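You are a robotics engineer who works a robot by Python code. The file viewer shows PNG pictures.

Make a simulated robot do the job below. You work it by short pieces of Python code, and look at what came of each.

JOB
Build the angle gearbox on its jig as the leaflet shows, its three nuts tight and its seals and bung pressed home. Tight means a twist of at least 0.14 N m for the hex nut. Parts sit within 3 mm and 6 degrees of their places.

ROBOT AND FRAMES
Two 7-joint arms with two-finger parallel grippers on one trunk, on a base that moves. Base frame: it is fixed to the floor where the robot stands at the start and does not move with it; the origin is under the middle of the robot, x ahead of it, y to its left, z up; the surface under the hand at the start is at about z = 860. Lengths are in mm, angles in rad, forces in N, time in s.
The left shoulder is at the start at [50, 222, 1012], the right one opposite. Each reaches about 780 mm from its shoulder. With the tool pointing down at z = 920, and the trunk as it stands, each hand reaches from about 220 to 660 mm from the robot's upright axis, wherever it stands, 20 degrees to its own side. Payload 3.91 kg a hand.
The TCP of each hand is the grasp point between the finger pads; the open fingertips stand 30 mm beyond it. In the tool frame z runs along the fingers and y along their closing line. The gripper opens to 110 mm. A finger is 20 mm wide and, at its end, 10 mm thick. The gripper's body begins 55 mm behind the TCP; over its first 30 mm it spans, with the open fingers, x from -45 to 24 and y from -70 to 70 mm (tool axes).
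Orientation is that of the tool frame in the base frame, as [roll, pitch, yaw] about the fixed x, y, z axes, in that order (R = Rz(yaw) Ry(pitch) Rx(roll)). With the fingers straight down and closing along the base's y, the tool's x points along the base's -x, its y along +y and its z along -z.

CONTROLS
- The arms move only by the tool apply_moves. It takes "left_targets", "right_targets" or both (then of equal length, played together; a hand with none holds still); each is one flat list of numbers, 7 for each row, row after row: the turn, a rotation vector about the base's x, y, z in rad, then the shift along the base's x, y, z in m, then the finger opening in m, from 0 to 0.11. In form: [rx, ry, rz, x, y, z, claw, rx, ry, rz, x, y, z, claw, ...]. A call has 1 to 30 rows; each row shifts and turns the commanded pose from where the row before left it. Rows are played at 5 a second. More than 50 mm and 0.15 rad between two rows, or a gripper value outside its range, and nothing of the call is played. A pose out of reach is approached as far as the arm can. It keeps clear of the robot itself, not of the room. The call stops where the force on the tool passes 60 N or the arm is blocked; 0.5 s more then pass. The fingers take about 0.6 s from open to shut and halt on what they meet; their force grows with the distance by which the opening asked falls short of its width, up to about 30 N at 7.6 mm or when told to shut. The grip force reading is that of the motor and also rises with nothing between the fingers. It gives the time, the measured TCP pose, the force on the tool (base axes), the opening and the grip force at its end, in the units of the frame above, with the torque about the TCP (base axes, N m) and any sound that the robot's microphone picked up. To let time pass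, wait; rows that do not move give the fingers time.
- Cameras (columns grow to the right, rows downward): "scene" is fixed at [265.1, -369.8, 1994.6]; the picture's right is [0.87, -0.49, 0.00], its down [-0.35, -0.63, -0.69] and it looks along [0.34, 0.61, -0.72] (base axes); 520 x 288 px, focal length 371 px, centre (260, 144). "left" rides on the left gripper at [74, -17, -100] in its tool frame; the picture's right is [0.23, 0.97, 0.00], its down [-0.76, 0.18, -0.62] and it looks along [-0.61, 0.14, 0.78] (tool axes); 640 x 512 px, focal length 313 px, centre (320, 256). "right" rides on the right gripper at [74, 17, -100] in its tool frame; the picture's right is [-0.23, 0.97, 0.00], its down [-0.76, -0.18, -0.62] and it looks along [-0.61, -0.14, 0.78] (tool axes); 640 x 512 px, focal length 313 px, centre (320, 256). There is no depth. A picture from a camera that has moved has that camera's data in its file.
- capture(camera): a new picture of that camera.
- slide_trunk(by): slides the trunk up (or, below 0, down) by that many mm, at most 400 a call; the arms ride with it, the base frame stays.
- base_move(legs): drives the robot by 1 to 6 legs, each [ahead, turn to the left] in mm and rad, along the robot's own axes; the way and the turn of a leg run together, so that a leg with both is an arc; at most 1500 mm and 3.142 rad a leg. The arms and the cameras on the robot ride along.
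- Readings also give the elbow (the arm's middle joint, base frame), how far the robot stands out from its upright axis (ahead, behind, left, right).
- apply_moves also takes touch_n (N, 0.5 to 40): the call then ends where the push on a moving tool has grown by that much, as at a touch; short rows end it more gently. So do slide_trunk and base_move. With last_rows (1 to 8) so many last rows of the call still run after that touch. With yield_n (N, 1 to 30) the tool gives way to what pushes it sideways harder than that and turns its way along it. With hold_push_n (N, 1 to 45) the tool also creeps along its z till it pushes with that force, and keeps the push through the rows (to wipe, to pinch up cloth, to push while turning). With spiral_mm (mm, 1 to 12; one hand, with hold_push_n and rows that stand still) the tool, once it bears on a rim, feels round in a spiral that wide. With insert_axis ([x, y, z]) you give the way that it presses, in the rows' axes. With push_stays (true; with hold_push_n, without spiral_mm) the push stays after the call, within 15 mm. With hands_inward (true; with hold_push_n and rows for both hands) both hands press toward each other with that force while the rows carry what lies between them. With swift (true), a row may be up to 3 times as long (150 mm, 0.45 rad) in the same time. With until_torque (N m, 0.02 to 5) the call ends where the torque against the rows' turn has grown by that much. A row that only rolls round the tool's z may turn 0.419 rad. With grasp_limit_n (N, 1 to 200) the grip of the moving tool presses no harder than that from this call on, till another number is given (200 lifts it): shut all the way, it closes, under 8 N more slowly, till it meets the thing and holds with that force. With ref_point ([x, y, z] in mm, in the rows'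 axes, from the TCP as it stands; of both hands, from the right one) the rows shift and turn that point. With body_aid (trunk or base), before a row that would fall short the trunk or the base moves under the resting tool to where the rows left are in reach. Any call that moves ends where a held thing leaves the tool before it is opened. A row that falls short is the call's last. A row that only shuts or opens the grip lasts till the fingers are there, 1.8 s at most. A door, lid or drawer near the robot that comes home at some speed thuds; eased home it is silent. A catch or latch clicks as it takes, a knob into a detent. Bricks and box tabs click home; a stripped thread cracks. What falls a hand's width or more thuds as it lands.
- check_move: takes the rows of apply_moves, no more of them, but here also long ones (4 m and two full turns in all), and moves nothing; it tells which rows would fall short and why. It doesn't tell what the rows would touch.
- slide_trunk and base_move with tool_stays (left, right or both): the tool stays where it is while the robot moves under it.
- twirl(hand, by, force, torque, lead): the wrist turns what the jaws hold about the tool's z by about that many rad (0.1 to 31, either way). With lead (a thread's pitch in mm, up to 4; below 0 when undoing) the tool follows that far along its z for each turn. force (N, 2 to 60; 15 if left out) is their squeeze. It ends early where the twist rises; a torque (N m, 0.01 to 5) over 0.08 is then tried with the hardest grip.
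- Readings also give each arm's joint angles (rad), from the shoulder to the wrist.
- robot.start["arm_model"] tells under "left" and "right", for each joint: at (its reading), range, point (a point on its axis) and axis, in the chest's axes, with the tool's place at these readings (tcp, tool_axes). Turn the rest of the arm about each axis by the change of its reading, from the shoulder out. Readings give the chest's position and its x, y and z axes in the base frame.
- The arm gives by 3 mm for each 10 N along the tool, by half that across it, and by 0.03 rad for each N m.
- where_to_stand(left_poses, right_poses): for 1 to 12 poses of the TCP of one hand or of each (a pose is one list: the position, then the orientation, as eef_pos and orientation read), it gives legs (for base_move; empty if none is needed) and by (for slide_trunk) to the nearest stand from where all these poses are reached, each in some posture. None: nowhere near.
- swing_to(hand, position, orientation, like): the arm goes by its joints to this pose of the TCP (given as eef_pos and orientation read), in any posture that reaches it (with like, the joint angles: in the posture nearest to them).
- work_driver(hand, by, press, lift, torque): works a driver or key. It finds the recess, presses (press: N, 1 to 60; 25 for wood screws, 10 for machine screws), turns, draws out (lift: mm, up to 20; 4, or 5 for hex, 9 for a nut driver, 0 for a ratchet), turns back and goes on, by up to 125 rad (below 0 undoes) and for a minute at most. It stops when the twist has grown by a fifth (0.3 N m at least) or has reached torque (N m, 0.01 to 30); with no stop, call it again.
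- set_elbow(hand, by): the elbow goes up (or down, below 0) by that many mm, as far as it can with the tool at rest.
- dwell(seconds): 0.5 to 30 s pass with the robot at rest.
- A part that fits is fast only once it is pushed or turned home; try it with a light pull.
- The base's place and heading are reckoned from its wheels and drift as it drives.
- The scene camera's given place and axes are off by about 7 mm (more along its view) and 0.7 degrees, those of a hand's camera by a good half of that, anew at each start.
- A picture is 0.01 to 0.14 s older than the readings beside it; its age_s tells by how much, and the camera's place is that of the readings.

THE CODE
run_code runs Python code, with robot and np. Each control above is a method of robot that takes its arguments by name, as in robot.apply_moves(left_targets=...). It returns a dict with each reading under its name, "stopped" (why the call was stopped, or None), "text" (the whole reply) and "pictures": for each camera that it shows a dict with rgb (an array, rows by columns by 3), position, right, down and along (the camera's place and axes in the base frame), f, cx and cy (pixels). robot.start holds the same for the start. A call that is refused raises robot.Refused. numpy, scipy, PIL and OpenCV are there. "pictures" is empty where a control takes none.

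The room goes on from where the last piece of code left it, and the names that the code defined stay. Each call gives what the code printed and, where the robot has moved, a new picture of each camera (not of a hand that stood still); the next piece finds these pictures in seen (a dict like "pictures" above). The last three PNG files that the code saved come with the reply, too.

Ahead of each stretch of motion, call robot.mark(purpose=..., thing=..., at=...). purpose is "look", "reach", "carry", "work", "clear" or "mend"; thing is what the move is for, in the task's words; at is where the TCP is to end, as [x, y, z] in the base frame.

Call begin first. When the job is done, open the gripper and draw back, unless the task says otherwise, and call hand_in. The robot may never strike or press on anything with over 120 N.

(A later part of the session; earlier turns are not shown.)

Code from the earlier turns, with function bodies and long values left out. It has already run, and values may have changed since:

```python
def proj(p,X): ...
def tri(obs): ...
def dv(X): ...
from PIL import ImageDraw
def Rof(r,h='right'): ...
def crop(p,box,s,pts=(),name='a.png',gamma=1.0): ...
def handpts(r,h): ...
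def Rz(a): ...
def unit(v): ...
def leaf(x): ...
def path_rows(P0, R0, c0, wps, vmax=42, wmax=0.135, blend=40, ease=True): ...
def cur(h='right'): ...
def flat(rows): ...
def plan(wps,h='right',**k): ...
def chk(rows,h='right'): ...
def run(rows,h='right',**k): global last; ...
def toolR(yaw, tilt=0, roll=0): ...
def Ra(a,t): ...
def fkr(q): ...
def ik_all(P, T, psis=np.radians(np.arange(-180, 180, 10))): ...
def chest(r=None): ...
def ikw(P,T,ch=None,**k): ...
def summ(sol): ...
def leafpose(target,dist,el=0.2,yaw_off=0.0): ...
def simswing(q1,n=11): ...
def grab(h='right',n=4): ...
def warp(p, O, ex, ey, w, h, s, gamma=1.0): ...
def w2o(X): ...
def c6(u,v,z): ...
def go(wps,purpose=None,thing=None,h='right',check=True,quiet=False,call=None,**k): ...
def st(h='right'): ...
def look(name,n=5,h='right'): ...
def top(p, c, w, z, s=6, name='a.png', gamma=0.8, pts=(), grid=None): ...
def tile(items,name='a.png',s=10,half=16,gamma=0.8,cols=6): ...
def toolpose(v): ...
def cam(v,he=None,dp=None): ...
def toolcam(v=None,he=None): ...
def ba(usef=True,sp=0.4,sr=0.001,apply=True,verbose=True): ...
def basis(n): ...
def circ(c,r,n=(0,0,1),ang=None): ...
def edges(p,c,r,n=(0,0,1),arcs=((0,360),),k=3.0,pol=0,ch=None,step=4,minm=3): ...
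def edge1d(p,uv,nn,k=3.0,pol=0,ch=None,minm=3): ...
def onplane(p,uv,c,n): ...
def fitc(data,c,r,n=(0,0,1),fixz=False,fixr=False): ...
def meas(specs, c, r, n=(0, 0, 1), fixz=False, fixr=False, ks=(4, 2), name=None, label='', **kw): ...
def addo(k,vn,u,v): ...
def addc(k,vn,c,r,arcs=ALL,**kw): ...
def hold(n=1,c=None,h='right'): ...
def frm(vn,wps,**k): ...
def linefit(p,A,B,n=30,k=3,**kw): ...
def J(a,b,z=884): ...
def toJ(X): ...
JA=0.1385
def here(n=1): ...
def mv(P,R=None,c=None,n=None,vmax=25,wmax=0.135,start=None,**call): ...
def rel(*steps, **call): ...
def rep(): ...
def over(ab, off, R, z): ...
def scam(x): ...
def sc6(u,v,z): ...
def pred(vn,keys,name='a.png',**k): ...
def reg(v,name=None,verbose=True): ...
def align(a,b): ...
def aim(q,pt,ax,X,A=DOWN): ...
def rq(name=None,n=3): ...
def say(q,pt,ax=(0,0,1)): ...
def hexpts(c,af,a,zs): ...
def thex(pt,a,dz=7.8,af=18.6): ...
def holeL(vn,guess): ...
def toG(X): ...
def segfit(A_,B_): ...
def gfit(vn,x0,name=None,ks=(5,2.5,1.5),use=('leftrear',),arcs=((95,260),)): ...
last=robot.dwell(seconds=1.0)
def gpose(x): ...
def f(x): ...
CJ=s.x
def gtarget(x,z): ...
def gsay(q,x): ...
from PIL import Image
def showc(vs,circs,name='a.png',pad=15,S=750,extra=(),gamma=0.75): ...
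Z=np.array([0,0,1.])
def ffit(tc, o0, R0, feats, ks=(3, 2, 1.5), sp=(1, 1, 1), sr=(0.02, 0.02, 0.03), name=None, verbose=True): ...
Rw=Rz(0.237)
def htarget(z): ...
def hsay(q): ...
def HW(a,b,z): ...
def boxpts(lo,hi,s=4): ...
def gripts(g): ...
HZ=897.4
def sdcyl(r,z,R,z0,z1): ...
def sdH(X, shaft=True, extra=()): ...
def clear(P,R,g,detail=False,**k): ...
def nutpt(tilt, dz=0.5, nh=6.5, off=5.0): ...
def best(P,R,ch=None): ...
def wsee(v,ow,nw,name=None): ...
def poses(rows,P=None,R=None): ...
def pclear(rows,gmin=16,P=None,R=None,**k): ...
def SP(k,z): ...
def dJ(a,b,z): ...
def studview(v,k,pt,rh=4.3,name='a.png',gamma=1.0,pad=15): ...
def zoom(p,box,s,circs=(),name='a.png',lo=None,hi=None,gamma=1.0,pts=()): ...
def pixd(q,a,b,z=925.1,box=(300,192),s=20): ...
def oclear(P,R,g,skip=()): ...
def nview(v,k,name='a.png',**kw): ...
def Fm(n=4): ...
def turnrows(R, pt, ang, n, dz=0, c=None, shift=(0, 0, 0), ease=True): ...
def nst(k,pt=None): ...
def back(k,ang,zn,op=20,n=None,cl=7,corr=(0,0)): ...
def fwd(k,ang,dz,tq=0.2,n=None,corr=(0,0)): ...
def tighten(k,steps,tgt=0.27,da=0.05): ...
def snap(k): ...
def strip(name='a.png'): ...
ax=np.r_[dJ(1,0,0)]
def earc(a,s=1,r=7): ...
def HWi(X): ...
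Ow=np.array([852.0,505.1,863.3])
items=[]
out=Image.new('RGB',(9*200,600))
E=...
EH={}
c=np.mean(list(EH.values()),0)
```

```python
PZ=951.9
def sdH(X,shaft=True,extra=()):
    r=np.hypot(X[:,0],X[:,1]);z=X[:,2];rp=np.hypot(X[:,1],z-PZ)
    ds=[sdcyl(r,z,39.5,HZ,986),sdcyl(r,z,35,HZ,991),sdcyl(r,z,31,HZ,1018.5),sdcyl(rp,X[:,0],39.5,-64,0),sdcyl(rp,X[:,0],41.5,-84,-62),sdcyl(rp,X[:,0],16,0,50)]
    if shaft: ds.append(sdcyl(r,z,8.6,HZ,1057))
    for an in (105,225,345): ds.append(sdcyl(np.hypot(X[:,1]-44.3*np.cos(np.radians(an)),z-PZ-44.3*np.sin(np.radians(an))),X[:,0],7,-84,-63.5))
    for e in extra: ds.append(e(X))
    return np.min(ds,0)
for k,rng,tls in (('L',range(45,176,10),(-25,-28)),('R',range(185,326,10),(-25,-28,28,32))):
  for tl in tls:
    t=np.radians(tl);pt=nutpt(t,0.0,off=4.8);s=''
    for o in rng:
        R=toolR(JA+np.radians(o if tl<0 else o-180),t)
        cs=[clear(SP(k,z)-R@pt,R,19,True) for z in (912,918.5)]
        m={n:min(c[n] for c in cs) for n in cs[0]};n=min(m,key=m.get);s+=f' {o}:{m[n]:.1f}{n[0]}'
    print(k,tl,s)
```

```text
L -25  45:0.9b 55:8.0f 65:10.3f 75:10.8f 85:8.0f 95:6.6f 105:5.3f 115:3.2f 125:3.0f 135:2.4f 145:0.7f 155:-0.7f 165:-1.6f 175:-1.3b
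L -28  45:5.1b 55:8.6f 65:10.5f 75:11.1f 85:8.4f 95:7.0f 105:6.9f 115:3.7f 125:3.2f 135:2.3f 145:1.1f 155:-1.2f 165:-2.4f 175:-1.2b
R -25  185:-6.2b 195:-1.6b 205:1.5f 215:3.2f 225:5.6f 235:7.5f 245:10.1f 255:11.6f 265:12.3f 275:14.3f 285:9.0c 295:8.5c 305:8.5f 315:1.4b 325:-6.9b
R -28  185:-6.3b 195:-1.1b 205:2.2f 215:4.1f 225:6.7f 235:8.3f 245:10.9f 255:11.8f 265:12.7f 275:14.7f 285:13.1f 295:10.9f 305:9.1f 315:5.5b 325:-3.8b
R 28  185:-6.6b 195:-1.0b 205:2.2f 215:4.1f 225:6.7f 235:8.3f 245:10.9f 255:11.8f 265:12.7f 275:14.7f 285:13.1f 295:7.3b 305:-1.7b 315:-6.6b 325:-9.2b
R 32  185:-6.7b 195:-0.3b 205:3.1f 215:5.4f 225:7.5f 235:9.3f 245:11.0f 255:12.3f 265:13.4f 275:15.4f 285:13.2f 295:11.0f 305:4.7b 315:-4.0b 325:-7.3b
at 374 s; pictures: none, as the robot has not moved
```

```python
def opclear(rows,skip=(),gmin=16):
    cs=[oclear(p,r,max(g,gmin),skip) for p,r,g in poses(rows)]
    m={n:(min(c[n] for c in cs),int(np.argmin([c[n] for c in cs]))//2) for n in cs[0]};print('tray clearance',m);return min(v[0] for v in m.values())
robot.mark(purpose='clear',thing='rear nut',at=[float(x) for x in cur()[0]+Z*20])
q=rel((0,0,0,21),(0,0,6,21),(1,0,12,21))
look('N22');zoom(cam('N22'),(295,165,365,235),14,[(SP('B',913.2),8)],'b.png',gamma=1.2)
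nB=np.array([843.2,176.2,870.2])
tN=np.radians(-27);ptN=nutpt(tN,0.4,off=4.5);print(ptN)
RA=toolR(np.radians(106),tN)
P0,R0=cur()
G=nB*[1,1,0]+Z*863.5-RA@ptN
w=[(P0+[15,-15,25],R0,21),(P0+[65,-130,45],toolR(np.radians(15),np.radians(-22)),21),(G+[-25,80,90],toolR(np.radians(100),tN),19),(G+[-3,10,45],RA,19),(G+[-1,4,22],RA,19)]
rows=plan(w);assert pclear(rows)>6 and opclear(rows)>4
go(w,'reach','second nut')
look('N23');q=cam('N23')
top(q,nB,(30,30),870.2,30,'a.png',0.8,pts=hexpts(nB,13,np.radians(106+30),[870.2]),grid=5)
```

```text
now [642.73 730.09 961.86] J [ 94.18  -0.3  961.86] z [-0.347  0.05  -0.937] F [0.1, 0.0, 0.5] T [-0.01, 0.02, 0.0] gap 21.5 gf 0.0 None
[-6.172  0.    32.399]
clearance {'fing': (23.4, 0), 'body': (62.2, 0), 'wrist': (102.5, 0), 'cam': (36.1, 0)}
tray clearance {'fing': (9.0, 18), 'body': (56.8, 18), 'wrist': (111.5, 18), 'cam': (61.2, 18)}
19 rows: every row is in reach
stop: None t 379.4 P [840.1, 187.5, 917.2] z [ 0.12  -0.434 -0.893] y [-0.961 -0.275  0.004] F [0.7, -0.8, -0.4] T [-0.01, 0.0, 0.03] gap 19.4 gf 0.1 
   q [1.326, 1.681, -1.93, 1.068, 1.405, -1.162, -1.26] elb [571.4, 198.5, 1223.9] chest z 1222.6
   > right joints allow a turn about the tool's z of: [4.189, -1.745]
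at 379 s; pictures: scene, right, b.png, a.png
```

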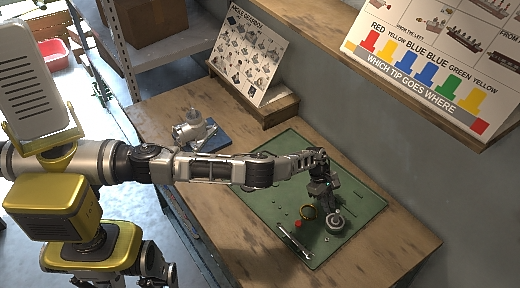

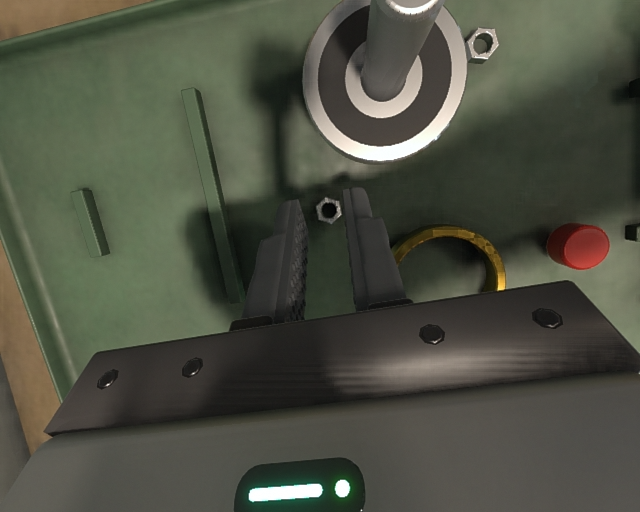

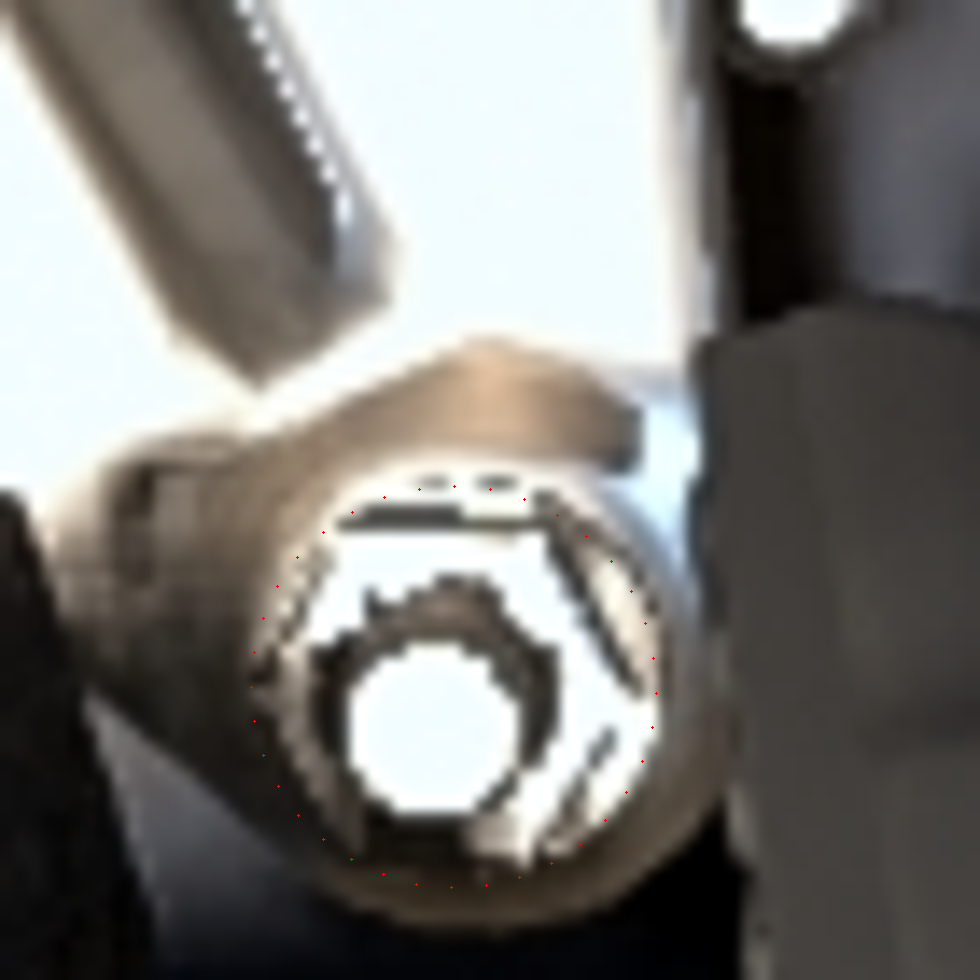

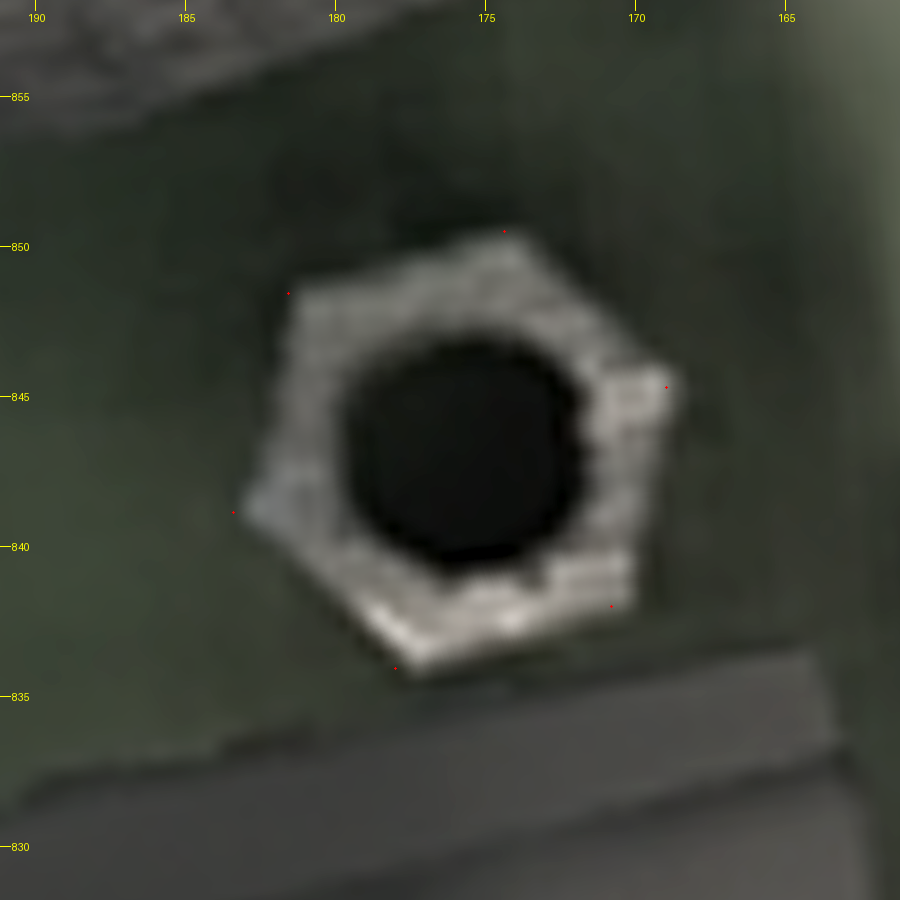

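```python
nB,_=meas([('N23',((0,360),))],np.array([843.2,175.7,870.2]),4.2,fixz=True,ks=(2,1.5),label='nut hole',pol=1)
q=cam('N23');G=nB*[1,1,0]+Z*863.5-RA@ptN;d=G-q['P'];print(d)
q=rel((d[0]*.5,d[1]*.5,d[2]*0.45,19),(d[0]*.5,d[1]*.5,d[2]*0.33),(0,0,d[2]*0.12),(0,0,d[2]*0.1),(0,0,-0.4),touch_n=2.5)
look('N24');q=cam('N24')
c,_=meas([('N24',((0,360),))],nB,4.2,fixz=True,ks=(3,1.5),label='nut hole',pol=1)
o=q['R'].T@(c-q['P']);cz=(q['P']+q['R']@[-10,0,30])[2];print(o,'corner z',cz)
assert abs(o[1])<1.2 and cz<865.2 and -5.5<o[0]<-0.5
q=rel((0,0,0.1,0),(0,0,0,0),grasp_limit_n=15)
look('N25');q=cam('N25')
cn,_=meas([('N25',((0,360),))],c,4.2,fixz=True,ks=(3,1.5),label='nut hole',pol=1)
on=q['R'].T@(cn-q['P']);nn_=q['R'].T@Z;print(on)
robot.mark(purpose='carry',thing='second nut onto the left stud',at=[float(x) for x in SP('L',955)])
q=rel((0,0,6),(-1,4,14),(-4,12,14))
look('N26');on=wsee('N26',on,nn_)
tc=toolcam('N26');zoom(tc,(290,180,360,250),14,[(on,4.3,nn_),(on-nn_*6.7,4.0,nn_)])
P0,R0=cur()
Rb=align(R0@nn_,Z)@R0;Rb=Rz(np.radians(108+8-106))@Rb
T=SP('L',925.1+6.7+6)-Rb@on
w=[(P0+[-100,170,140],Rb,0),(T+[45,-110,160],Rb,0),(T+[-5,25,145],Rb,0),(T+[-4,12,40],Rb,0),(T,Rb,0)]
pclear(plan(w),gmin=13);opclear(plan(w));c=chk(plan(w))
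```

```text
nut hole c [843.18 175.69 870.2 ] dia 8.68 err 0.2 n 89
[  0.334  -3.617 -22.156]
  now [840.15 185.45 894.58] J [ 214.52 -566.98  894.58] z [ 0.122 -0.435 -0.892] F [0.5, -0.1, 1.7] T [-0.01, -0.05, 0.0] gap 19.4 gf 0.1 None
nut hole c [842.92 175.83 870.2 ] dia 8.48 err 0.11 n 89
[-2.09  -0.083 26.271] corner z 863.2979191683683
  now [839.75 185.55 894.74] J [ 214.14 -566.83  894.74] z [ 0.127 -0.433 -0.892] F [-1.1, -1.2, 2.4] T [-0.05, 0.07, 0.01] gap 12.4 gf 14.8 None
nut hole c [842.58 175.97 870.2 ] dia 8.43 err 0.14 n 88
[-2.169 -0.    26.409]
  now [835.45 202.34 928.67] J [ 212.19 -549.6   928.67] z [ 0.126 -0.431 -0.893] F [0.4, 0.7, -0.2] T [0.03, 0.04, 0.01] gap 12.4 gf 14.9 None
washer in hand [-2.35  0.05 26.32] hole 8.96 err 0.19
clearance {'fing': (8.7, 22), 'body': (51.9, 22), 'wrist': (100.6, 22), 'cam': (34.7, 22)}
tray clearance {'fing': (28.4, 0), 'body': (81.1, 0), 'wrist': (137.8, 0), 'cam': (83.9, 0)}
23 rows: right hand would fall short: row 16, 17, 18, 19, 20, 22 (row 16: joint 1, 2 at its end (1 is at the shoulder); short by 10.0 mm and 0.0 rad; another posture of the arm reaches the last pose; with body_aid the robot looks for a place from which the rows are in reach)
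at 384 s; pictures: scene, right, a.png
```

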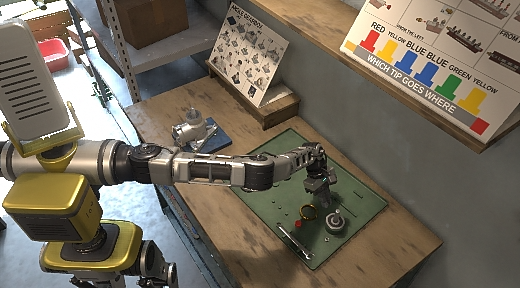

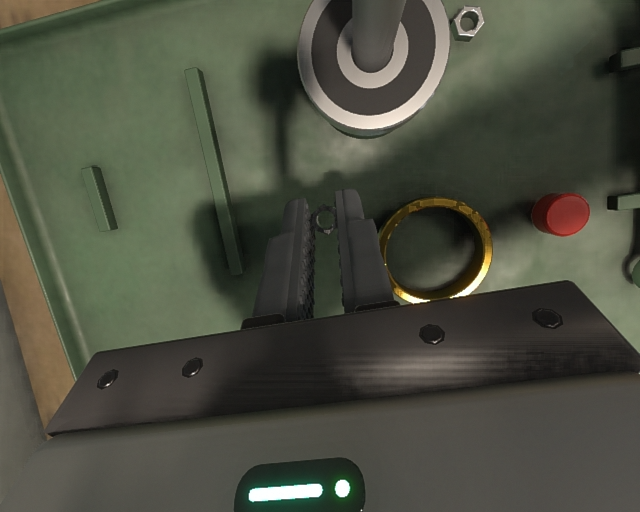

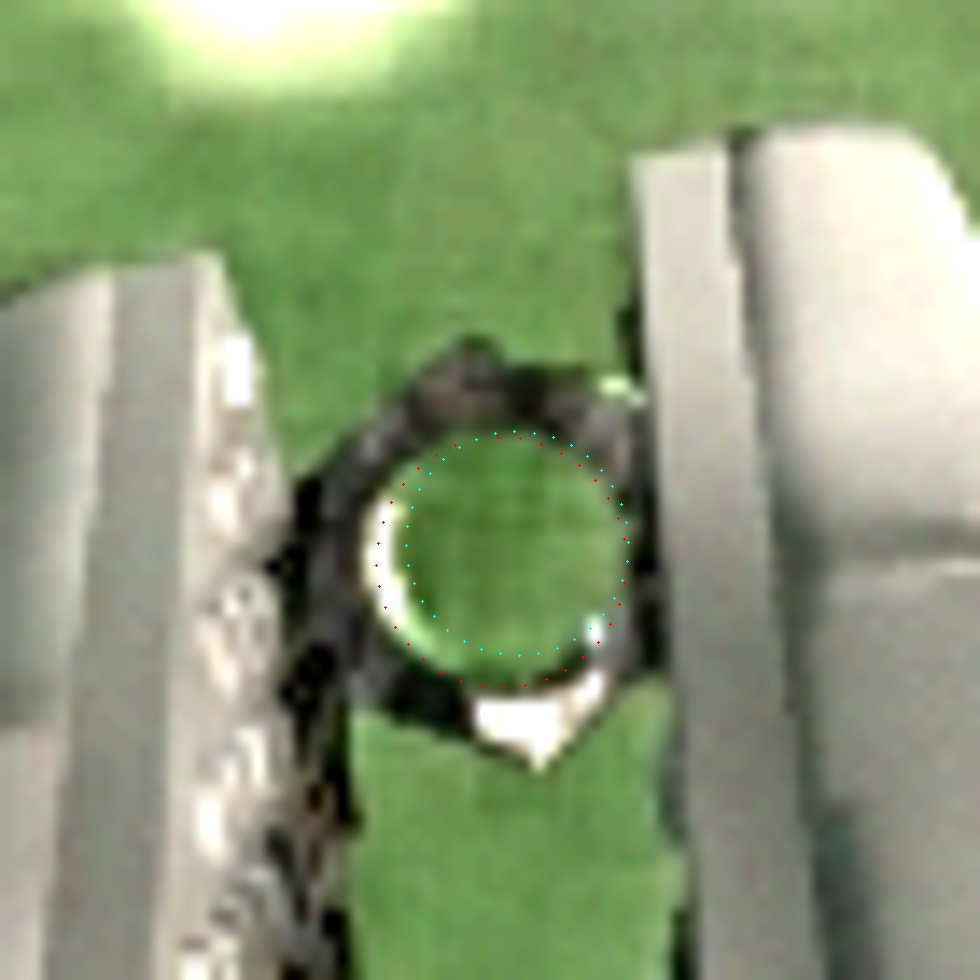

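```python
Rm=Rz(np.radians(-15))@Rb
for w in ([(P0+[-120,140,90],Rm,0),(J(-85,-95,1050),Rm,0),(J(-88,60,1050),Rm,0),(T+[-12,22,45],Rb,0),(T,Rb,0)],
          [(P0+[-120,140,90],Rb,0),(J(-90,-95,1050),Rb,0),(J(-95,70,1050),Rb,0),(T+[-12,22,45],Rb,0),(T,Rb,0)]):
    pclear(plan(w),gmin=13);c=chk(plan(w))
    rows=plan(w);Pe,Re,_=poses(rows)[-1]
    c=chk(rows+turnrows(Re,on,-np.radians(62),4,dz=-18)+turnrows(Rz(-np.radians(62))@Re,on,np.radians(62),4))
```

```text
clearance {'fing': (8.7, 21), 'body': (32.6, 14), 'wrist': (98.3, 13), 'cam': (34.7, 21)}
22 rows: every row is in reach
30 rows: every row is in reach
clearance {'fing': (8.7, 21), 'body': (48.8, 14), 'wrist': (100.6, 21), 'cam': (34.7, 21)}
22 rows: every row is in reach
30 rows: every row is in reach
at 384 s; pictures: scene
```

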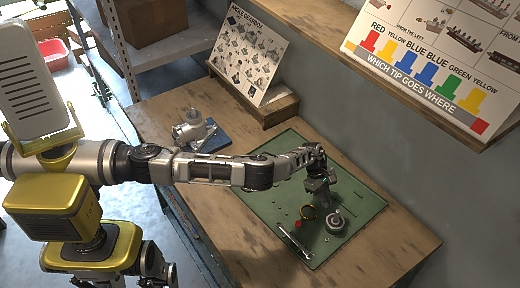

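```python
go(w,'carry','second nut onto the left stud',check=False,vmax=38)
q=nview('N27','L')
```

```text
stop: None t 388.9 P [496.5, 786.1, 962.1] z [ 0.197 -0.406 -0.892] y [-0.9   -0.437 -0.   ] F [0.1, -0.8, -0.3] T [0.0, -0.01, -0.04] gap 12.4 gf 14.6 
   q [1.588, 0.22, -1.988, 0.991, 1.717, -1.695, -0.216] elb [499.6, 593.6, 1222.8] chest z 1223.5
   > right joints allow a turn about the tool's z of: [3.142, -2.793]
nut top [ -0.9    1.03 937.77] axis [0.003 0.001 1.   ]
aligned stud at [556. 515.] hole [516. 565.]
at 389 s; pictures: scene, right, a.png
```

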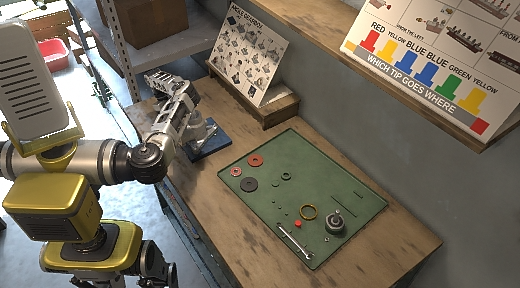

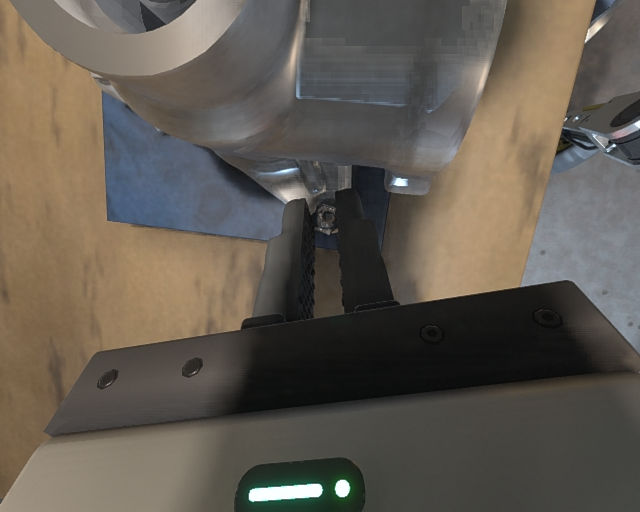

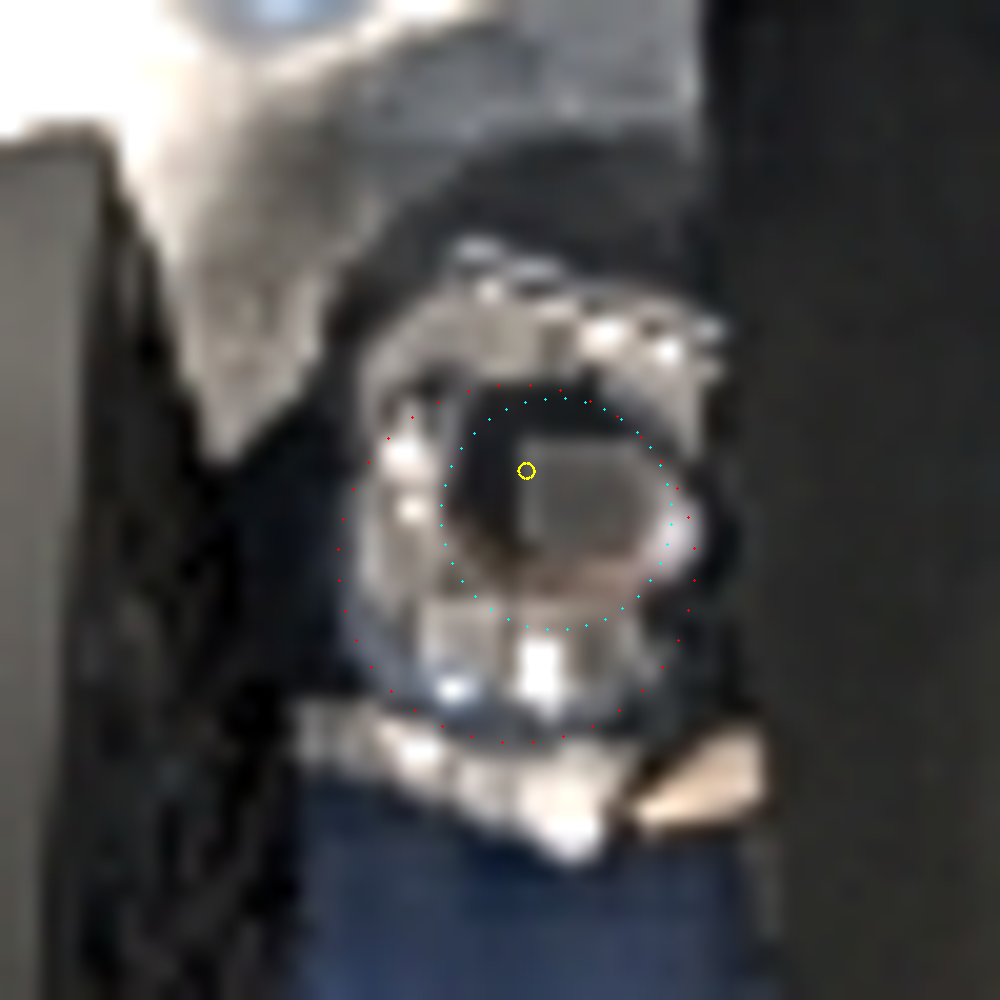

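```python
d=pixd(q,(553,477),(556,515));print(d)
q=rel((d[0]*0.85,d[1]*0.85,-2.5),(0,0,-2))
q=nview('N28','L')
```

```text
[ 0.323 -0.933  0.   ]
  now [497.32 785.39 958.32] J [-42.21  74.54 958.32] z [ 0.198 -0.406 -0.892] F [0.5, 0.5, 0.1] T [0.03, -0.01, -0.02] gap 12.4 gf 14.9 None
nut top [ -0.37   0.85 933.77] axis [0.003 0.001 1.   ]
aligned stud at [544. 530.] hole [516. 565.]
at 390 s; pictures: scene, right, a.png
```

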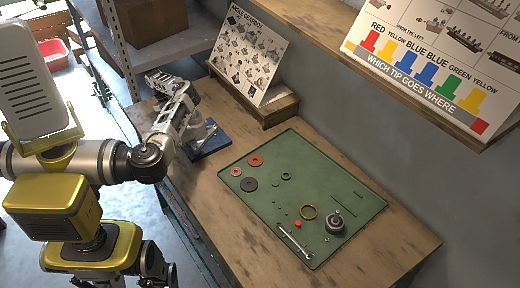

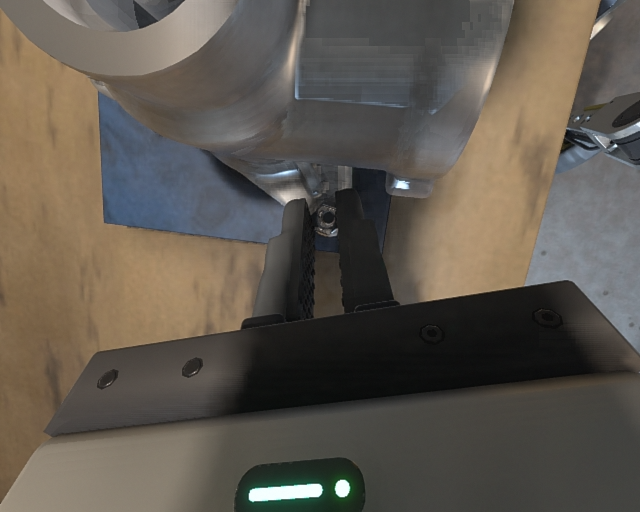

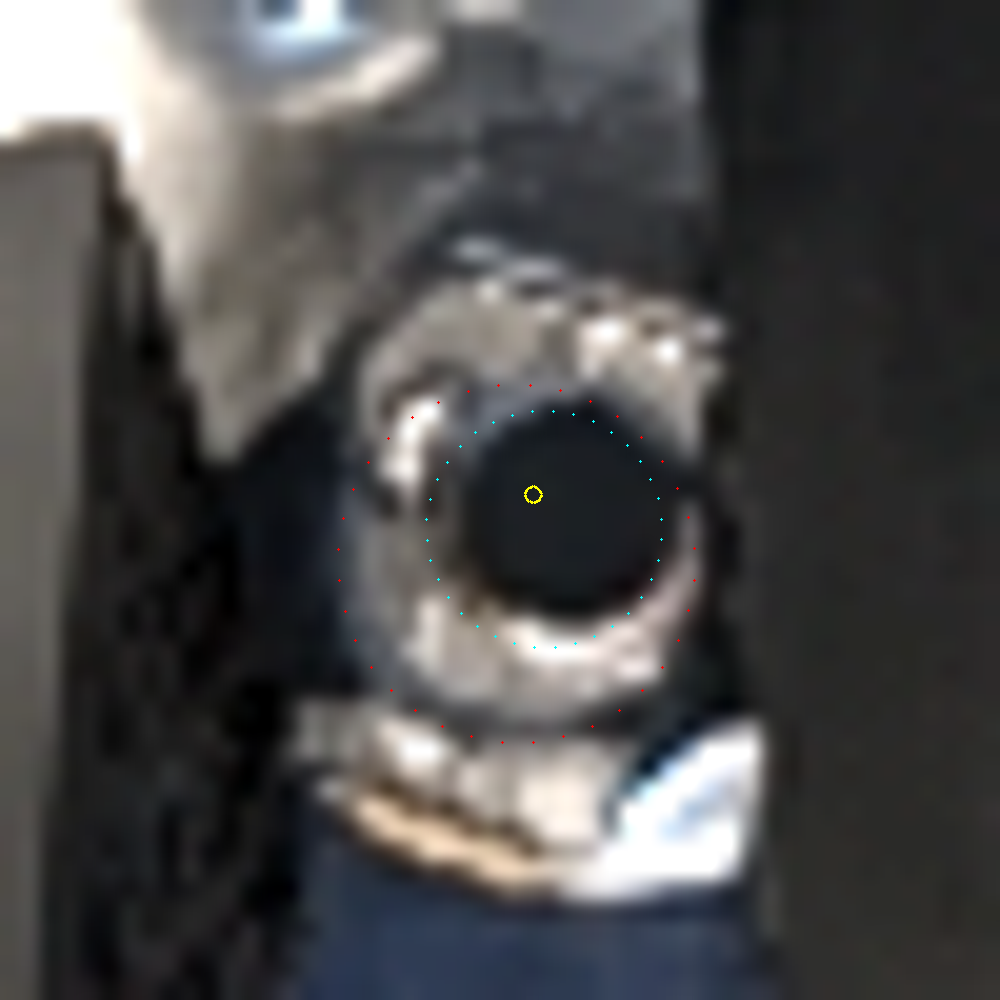

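```python
d=pixd(q,(567,508),(544,530));print(d)
q=rel((d[0],d[1],-0.8),(0,0,-1),(0,0,-1.2),(0,0,-1.5),(0,0,-1.5),(0,0,-1),(0,0,-1),(0,0,-1),(0,0,-1),(0,0,-1),(0,0,-1),touch_n=4)
nst('L')
q=nview('N29','L')
```

```text
[-0.426 -0.688  0.   ]
  now [496.52 784.05 949.41] J [-43.19  73.32 949.41] z [ 0.197 -0.406 -0.892] F [-0.6, 1.1, 1.4] T [0.01, 0.04, -0.03] gap 12.4 gf 14.8 stopped in row 8 (right hand): the force on the tool changed by as much as was asked; the commanded pose now lies on the row's line, as far along as the tool got
t 391.7 out 108 nut [ -1.8  -0.8 925.3] F [-0.6  1.1  1.4] T [ 0.01  0.04 -0.03] tz -0.029 gap 12.4 gf 14.8 j7 -0.215 stopped in row 8 (right hand): the force on the tool changed by as much as was asked; the commanded pose now lies on the row's line, as far along as the tool got 
nut top [ -1.37  -0.39 924.86] axis [0.004 0.002 1.   ]
aligned stud at [515. 566.] hole [516. 565.]
at 392 s; pictures: scene, right, a.png
```

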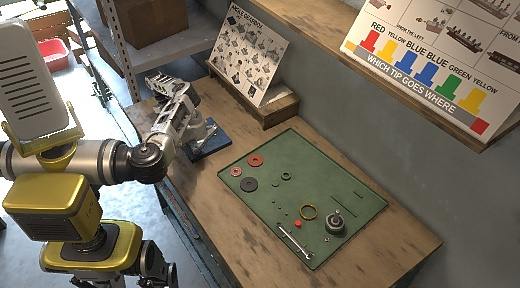

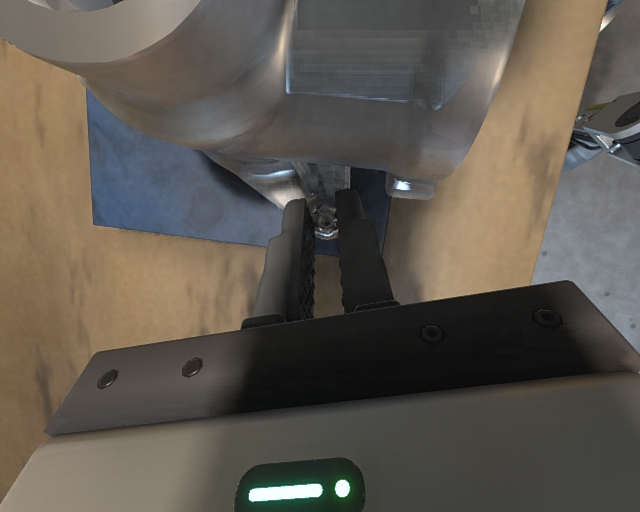

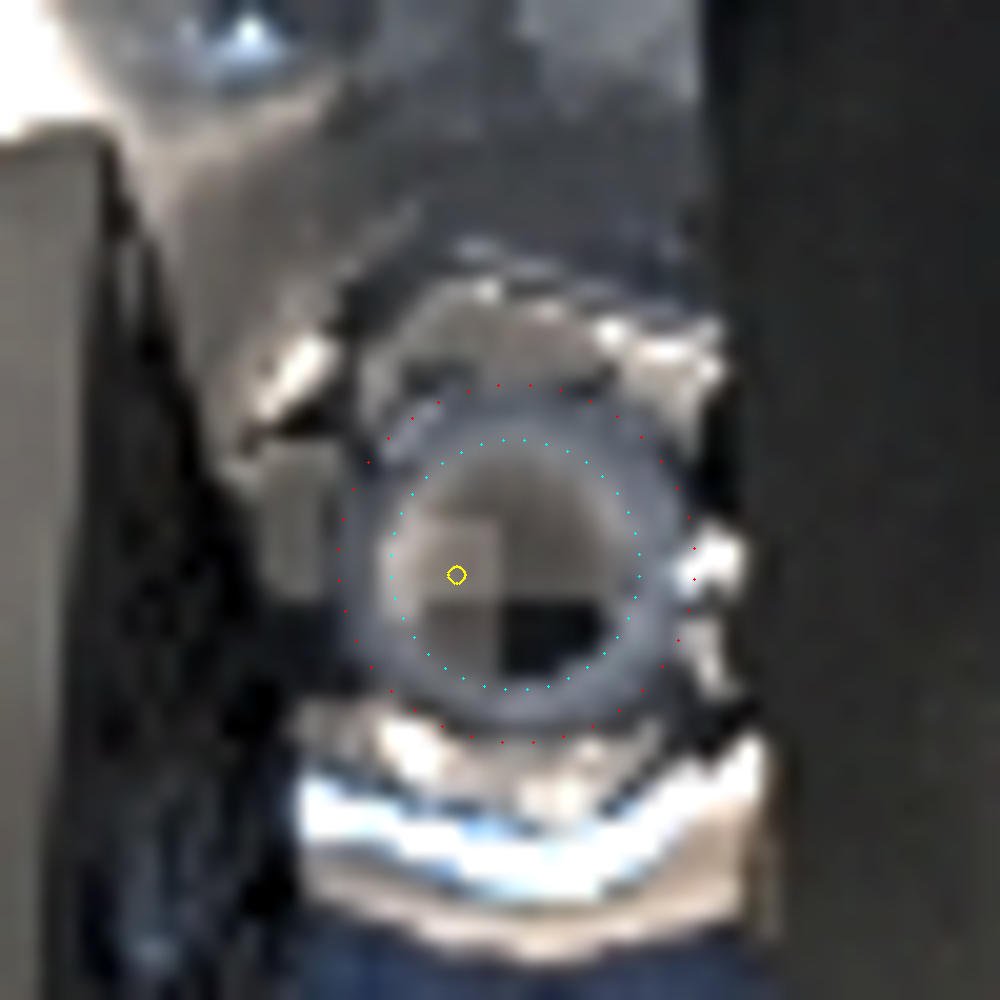

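```python
A60=np.pi/3
robot.mark(purpose='work',thing='left nut',at=[float(x) for x in cur()[0]])
run([[0,0,0,0,0,-0.001,0],[0,0,0,0,0,-0.0008,0]]+turnrows(cur()[1],on,-A60,9,dz=-0.2,c=0),until_torque=0.3);nst('L')
def cornerz(sx=-1):
    P,R=cur();return (P+R@[10*sx,0,30])[2]
print(cornerz())
X,F,tz,y=back('L',A60,-2.0,op=19,cl=5);print(cornerz())
X,F,tz,y=fwd('L',A60,-0.2,tq=0.15);print(cornerz())
q=nview('N30','L','a.png')
X,F,tz,y=back('L',A60,-1.5,op=19,cl=5);print(cornerz())
q=nview('N31','L','b.png');nstk=2
```

```text
t 394.4 out 48 nut [ -0.5  -1.2 924.8] F [-1.4  1.2  2.3] T [0.03 0.09 0.03] tz 0.048 gap 12.4 gf 14.7 j7 0.506  
918.0241783951587
t 397.1 out 108 nut [ -1.3  -1.4 921.9] F [-0.2 -0.4  0.7] T [ 0.02 -0.01  0.02] tz 0.023 gap 12.4 gf 22.0 j7 -0.218  
915.124093197643
t 399.1 out 48 nut [ -2.4  -0.7 921. ] F [-3.7  0.7  0. ] T [0.03 0.14 0.02] tz 0.054 gap 12.4 gf 22.4 j7 0.511  
914.2240931976429
nut top [ -2.05  -0.09 920.86] axis [ 0.005 -0.002  1.   ]
aligned stud at [501. 583.] hole [516. 565.]
t 402.0 out 108 nut [ -0.5  -1.1 920.6] F [ 0.3 -0.5  1.1] T [ 0.   -0.01  0.  ] tz -0.000 gap 12.4 gf 23.5 j7 -0.222  
913.8288089485015
nut top [ -0.86  -0.06 920.31] axis [0.003 0.004 1.   ]
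aligned stud at [499. 585.] hole [516. 565.]
at 402 s; pictures: scene, right, a.png, b.png
```

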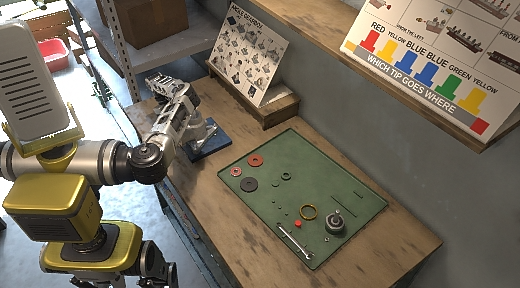

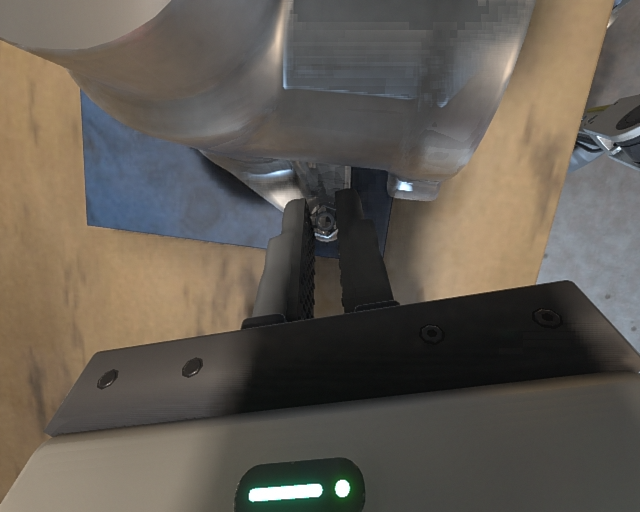

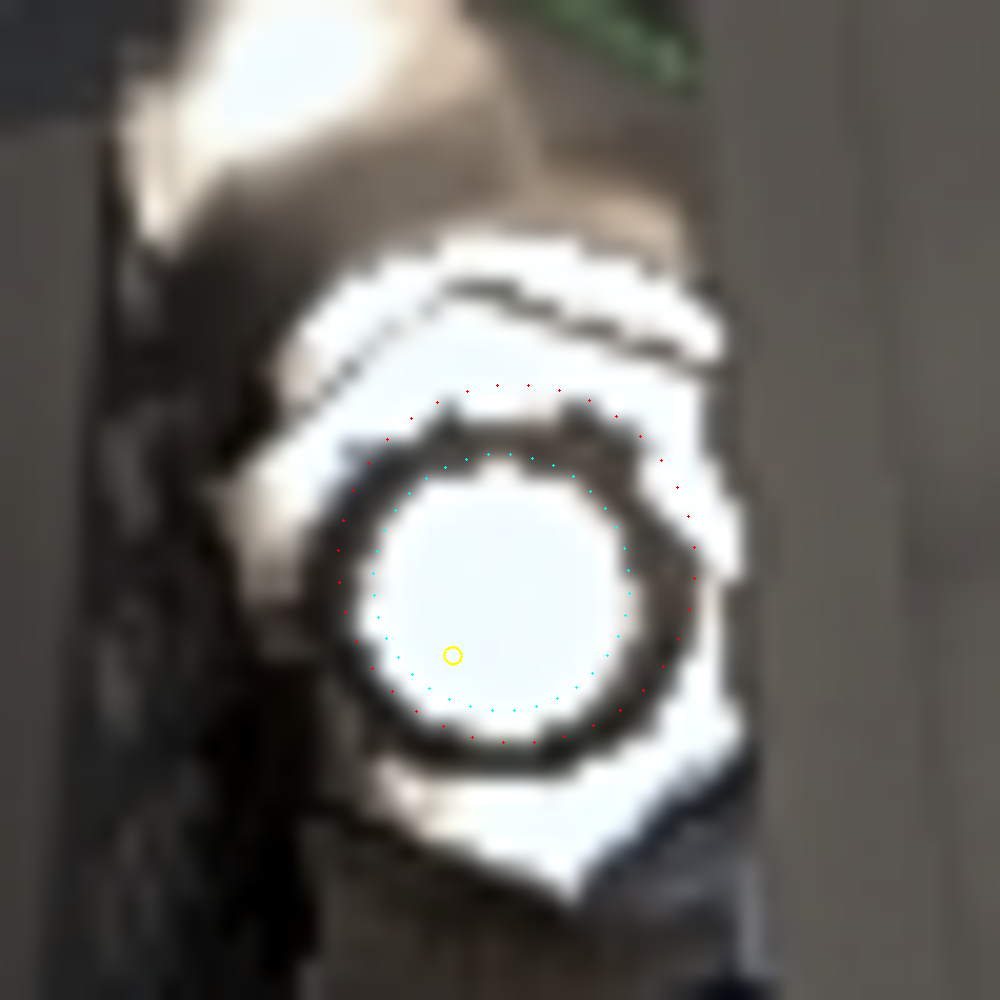

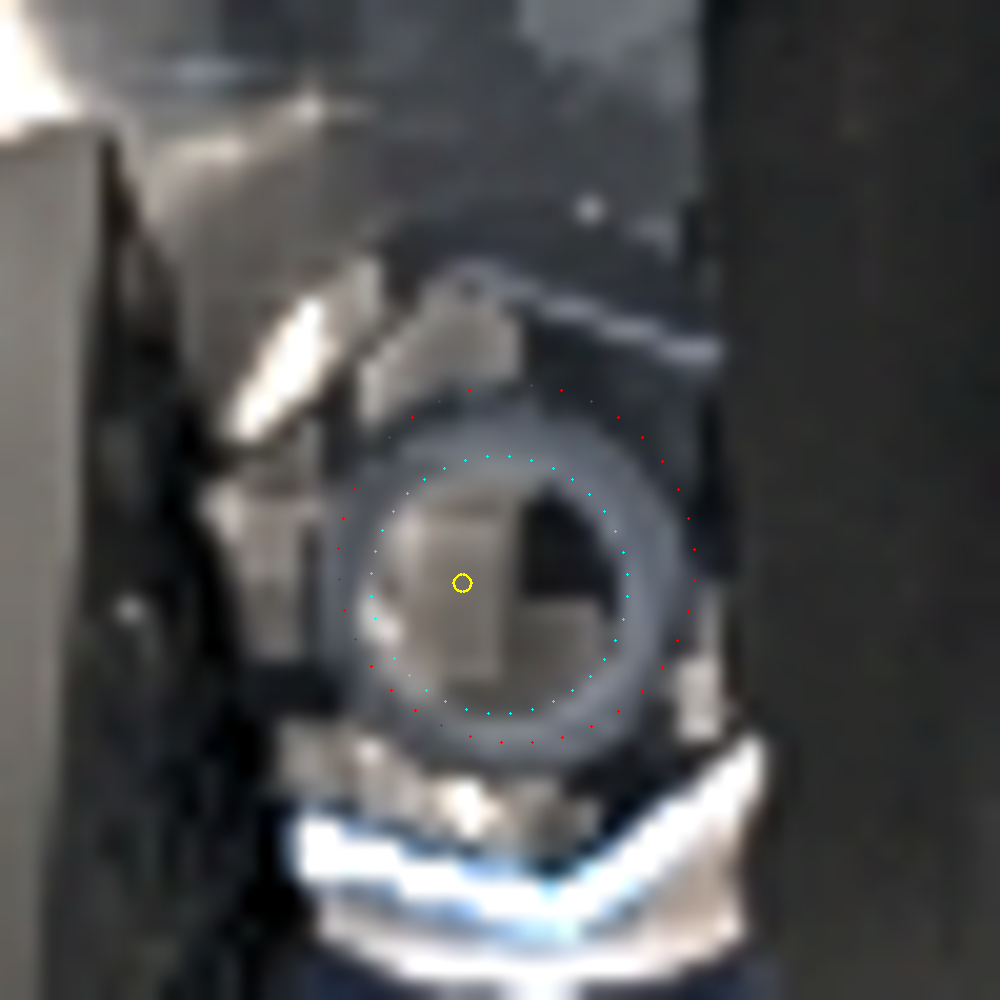

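```python
def rundown(k,n,off,zc=913.4,sx=-1,ang=A60,op=19,cl=5,tq=0.15):
    global nstk
    hist=[]
    for i in range(n):
        X,F,tz,y=fwd(k,ang,0,tq=tq);nstk+=1;hist.append(np.r_[X[:2],cornerz(sx)])
        if last['stopped'] or np.linalg.norm(F)>12 or tz>0.12 or last['right_finger_gap']>13.2: print('halt');return False
        e=np.r_[SP(k,0)[:2]+np.r_[dJ(off[0],off[1],0)][:2],zc]-np.mean(hist[-4:],0)
        c=np.where(np.abs(e)>0.5,e*0.5,0) if len(hist)>=4 else np.zeros(3)
        if np.any(c): print('   corr',c.round(1));hist=[h+c for h in hist]
        X,F,tz,y=back(k,ang,c[2],op=op,cl=cl,corr=c[:2]);hist.append(np.r_[X[:2],cornerz(sx)])
        if last['stopped'] or np.linalg.norm(F)>12 or last['right_finger_gap']>13.2: print('halt');return False
    return True
rundown('L',11,(-1.0,-0.6));print(nstk)
q=nview('N32','L','b.png')
```

```text
t 403.9 out 48 nut [ -0.9  -1.4 920.5] F [-1.2 -0.3  0.3] T [ 0.   -0.03  0.03] tz 0.038 gap 12.4 gf 23.1 j7 0.506  
t 406.8 out 108 nut [  0.   -1.6 918.9] F [-1.2 -0.6  0.5] T [ 0.02 -0.05  0.03] tz 0.043 gap 12.5 gf 23.1 j7 -0.22  
t 408.8 out 48 nut [ -0.8  -0.4 919.7] F [-1.9  0.5  0.4] T [0.08 0.06 0.07] tz 0.088 gap 12.5 gf 23.6 j7 0.511  
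t 411.7 out 108 nut [ -0.   -1.2 920.6] F [-0.6 -1.   0.2] T [ 0.    0.   -0.03] tz -0.021 gap 12.5 gf 22.8 j7 -0.22  
t 413.7 out 48 nut [ -1.4  -0.9 920. ] F [-0.8 -0.1  0.5] T [-0.01 -0.03  0.02] tz 0.026 gap 12.5 gf 22.2 j7 0.494  
t 416.7 out 108 nut [ -1.1  -0.4 919.5] F [0.  1.4 0.8] T [0.01 0.03 0.04] tz 0.034 gap 12.4 gf 23.1 j7 -0.218  
t 418.7 out 48 nut [ -0.4  -0.5 919.3] F [-0.1  0.7  0.3] T [ 0.03 -0.02  0.  ] tz 0.005 gap 12.4 gf 22.5 j7 0.494  
t 421.6 out 108 nut [ -0.9  -1.6 919.6] F [-1.  -1.8  0.3] T [0.01 0.01 0.  ] tz 0.016 gap 12.4 gf 23.6 j7 -0.218  
t 423.5 out 48 nut [ -0.1  -1.1 918.7] F [-2.3 -3.2  0. ] T [0.01 0.02 0.07] tz 0.071 gap 12.3 gf 23.1 j7 0.49  
   corr [0.  0.  0.4]
t 426.4 out 108 nut [ -0.3  -0.9 921.1] F [-0.2 -0.3  0.7] T [ 0.04 -0.01 -0.01] tz -0.007 gap 12.3 gf 22.4 j7 -0.215  
t 428.4 out 48 nut [ -1.3  -1.2 920.2] F [-0.7 -2.9  0.5] T [-0.02 -0.02  0.07] tz 0.060 gap 12.1 gf 22.6 j7 0.508  
   corr [0.  0.3 0. ]
t 431.3 out 108 nut [ -0.4  -0.8 920. ] F [ 0.   0.6 -0.9] T [0.   0.03 0.01] tz 0.007 gap 12.1 gf 23.3 j7 -0.22  
t 433.4 out 48 nut [  0.3   0.7 920.8] F [-1.1 -0.5  0. ] T [ 0.02 -0.05  0.02] tz 0.026 gap 12.1 gf 23.2 j7 0.497  
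   corr [-0.3  0.   0. ]
t 436.3 out 108 nut [ -0.8   0.  920.3] F [-0.3  0.2  0.7] T [-0.02  0.03 -0.01] tz -0.008 gap 12.1 gf 22.9 j7 -0.215  
t 438.4 out 48 nut [  0.6   0.1 921.5] F [2.2 2.  0.5] T [0.03 0.02 0.  ] tz -0.007 gap 12.1 gf 23.3 j7 0.504  
   corr [-0.4 -0.4 -0.3]
t 441.3 out 108 nut [ -0.4  -0.8 919.9] F [1.2 1.  1. ] T [ 0.   -0.03  0.01] tz -0.005 gap 12.1 gf 23.4 j7 -0.209  
t 443.3 out 48 nut [ -0.4  -1.8 920.2] F [ 1.8 -1.3  0. ] T [-0.03 -0.04  0.04] tz 0.018 gap 12.1 gf 23.1 j7 0.51  
   corr [-0.3  0.   0. ]
t 446.2 out 108 nut [ -1.8  -0.4 920.1] F [-0.1  0.2 -0.6] T [ 0.   -0.05  0.01] tz 0.010 gap 12.1 gf 23.0 j7 -0.216  
t 448.1 out 48 nut [ -1.7  -0.5 921.3] F [ 2.2 -0.1  0.6] T [-0.06 -0.06  0.05] tz 0.032 gap 12.1 gf 23.1 j7 0.51  
t 451.0 out 108 nut [  0.5  -1.6 921.6] F [ 0.3 -0.3  0.5] T [-0.02 -0.04 -0.05] tz -0.051 gap 12.1 gf 23.4 j7 -0.211  
t 453.0 out 48 nut [ -1.   -0.9 919.6] F [ 1.1 -2.  -0.1] T [ 0.04 -0.06  0.02] tz 0.000 gap 12.1 gf 23.5 j7 0.511  
t 455.9 out 108 nut [ -2.4   0.  920.4] F [ 0.2 -0.6 -0.4] T [-0.01 -0.02 -0.02] tz -0.019 gap 12.1 gf 23.4 j7 -0.213  
13
nut top [ -2.33  -0.01 919.85] axis [ 0.006 -0.     1.   ]
aligned stud at [498. 589.] hole [516. 565.]
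at 456 s; pictures: scene, b.png
```

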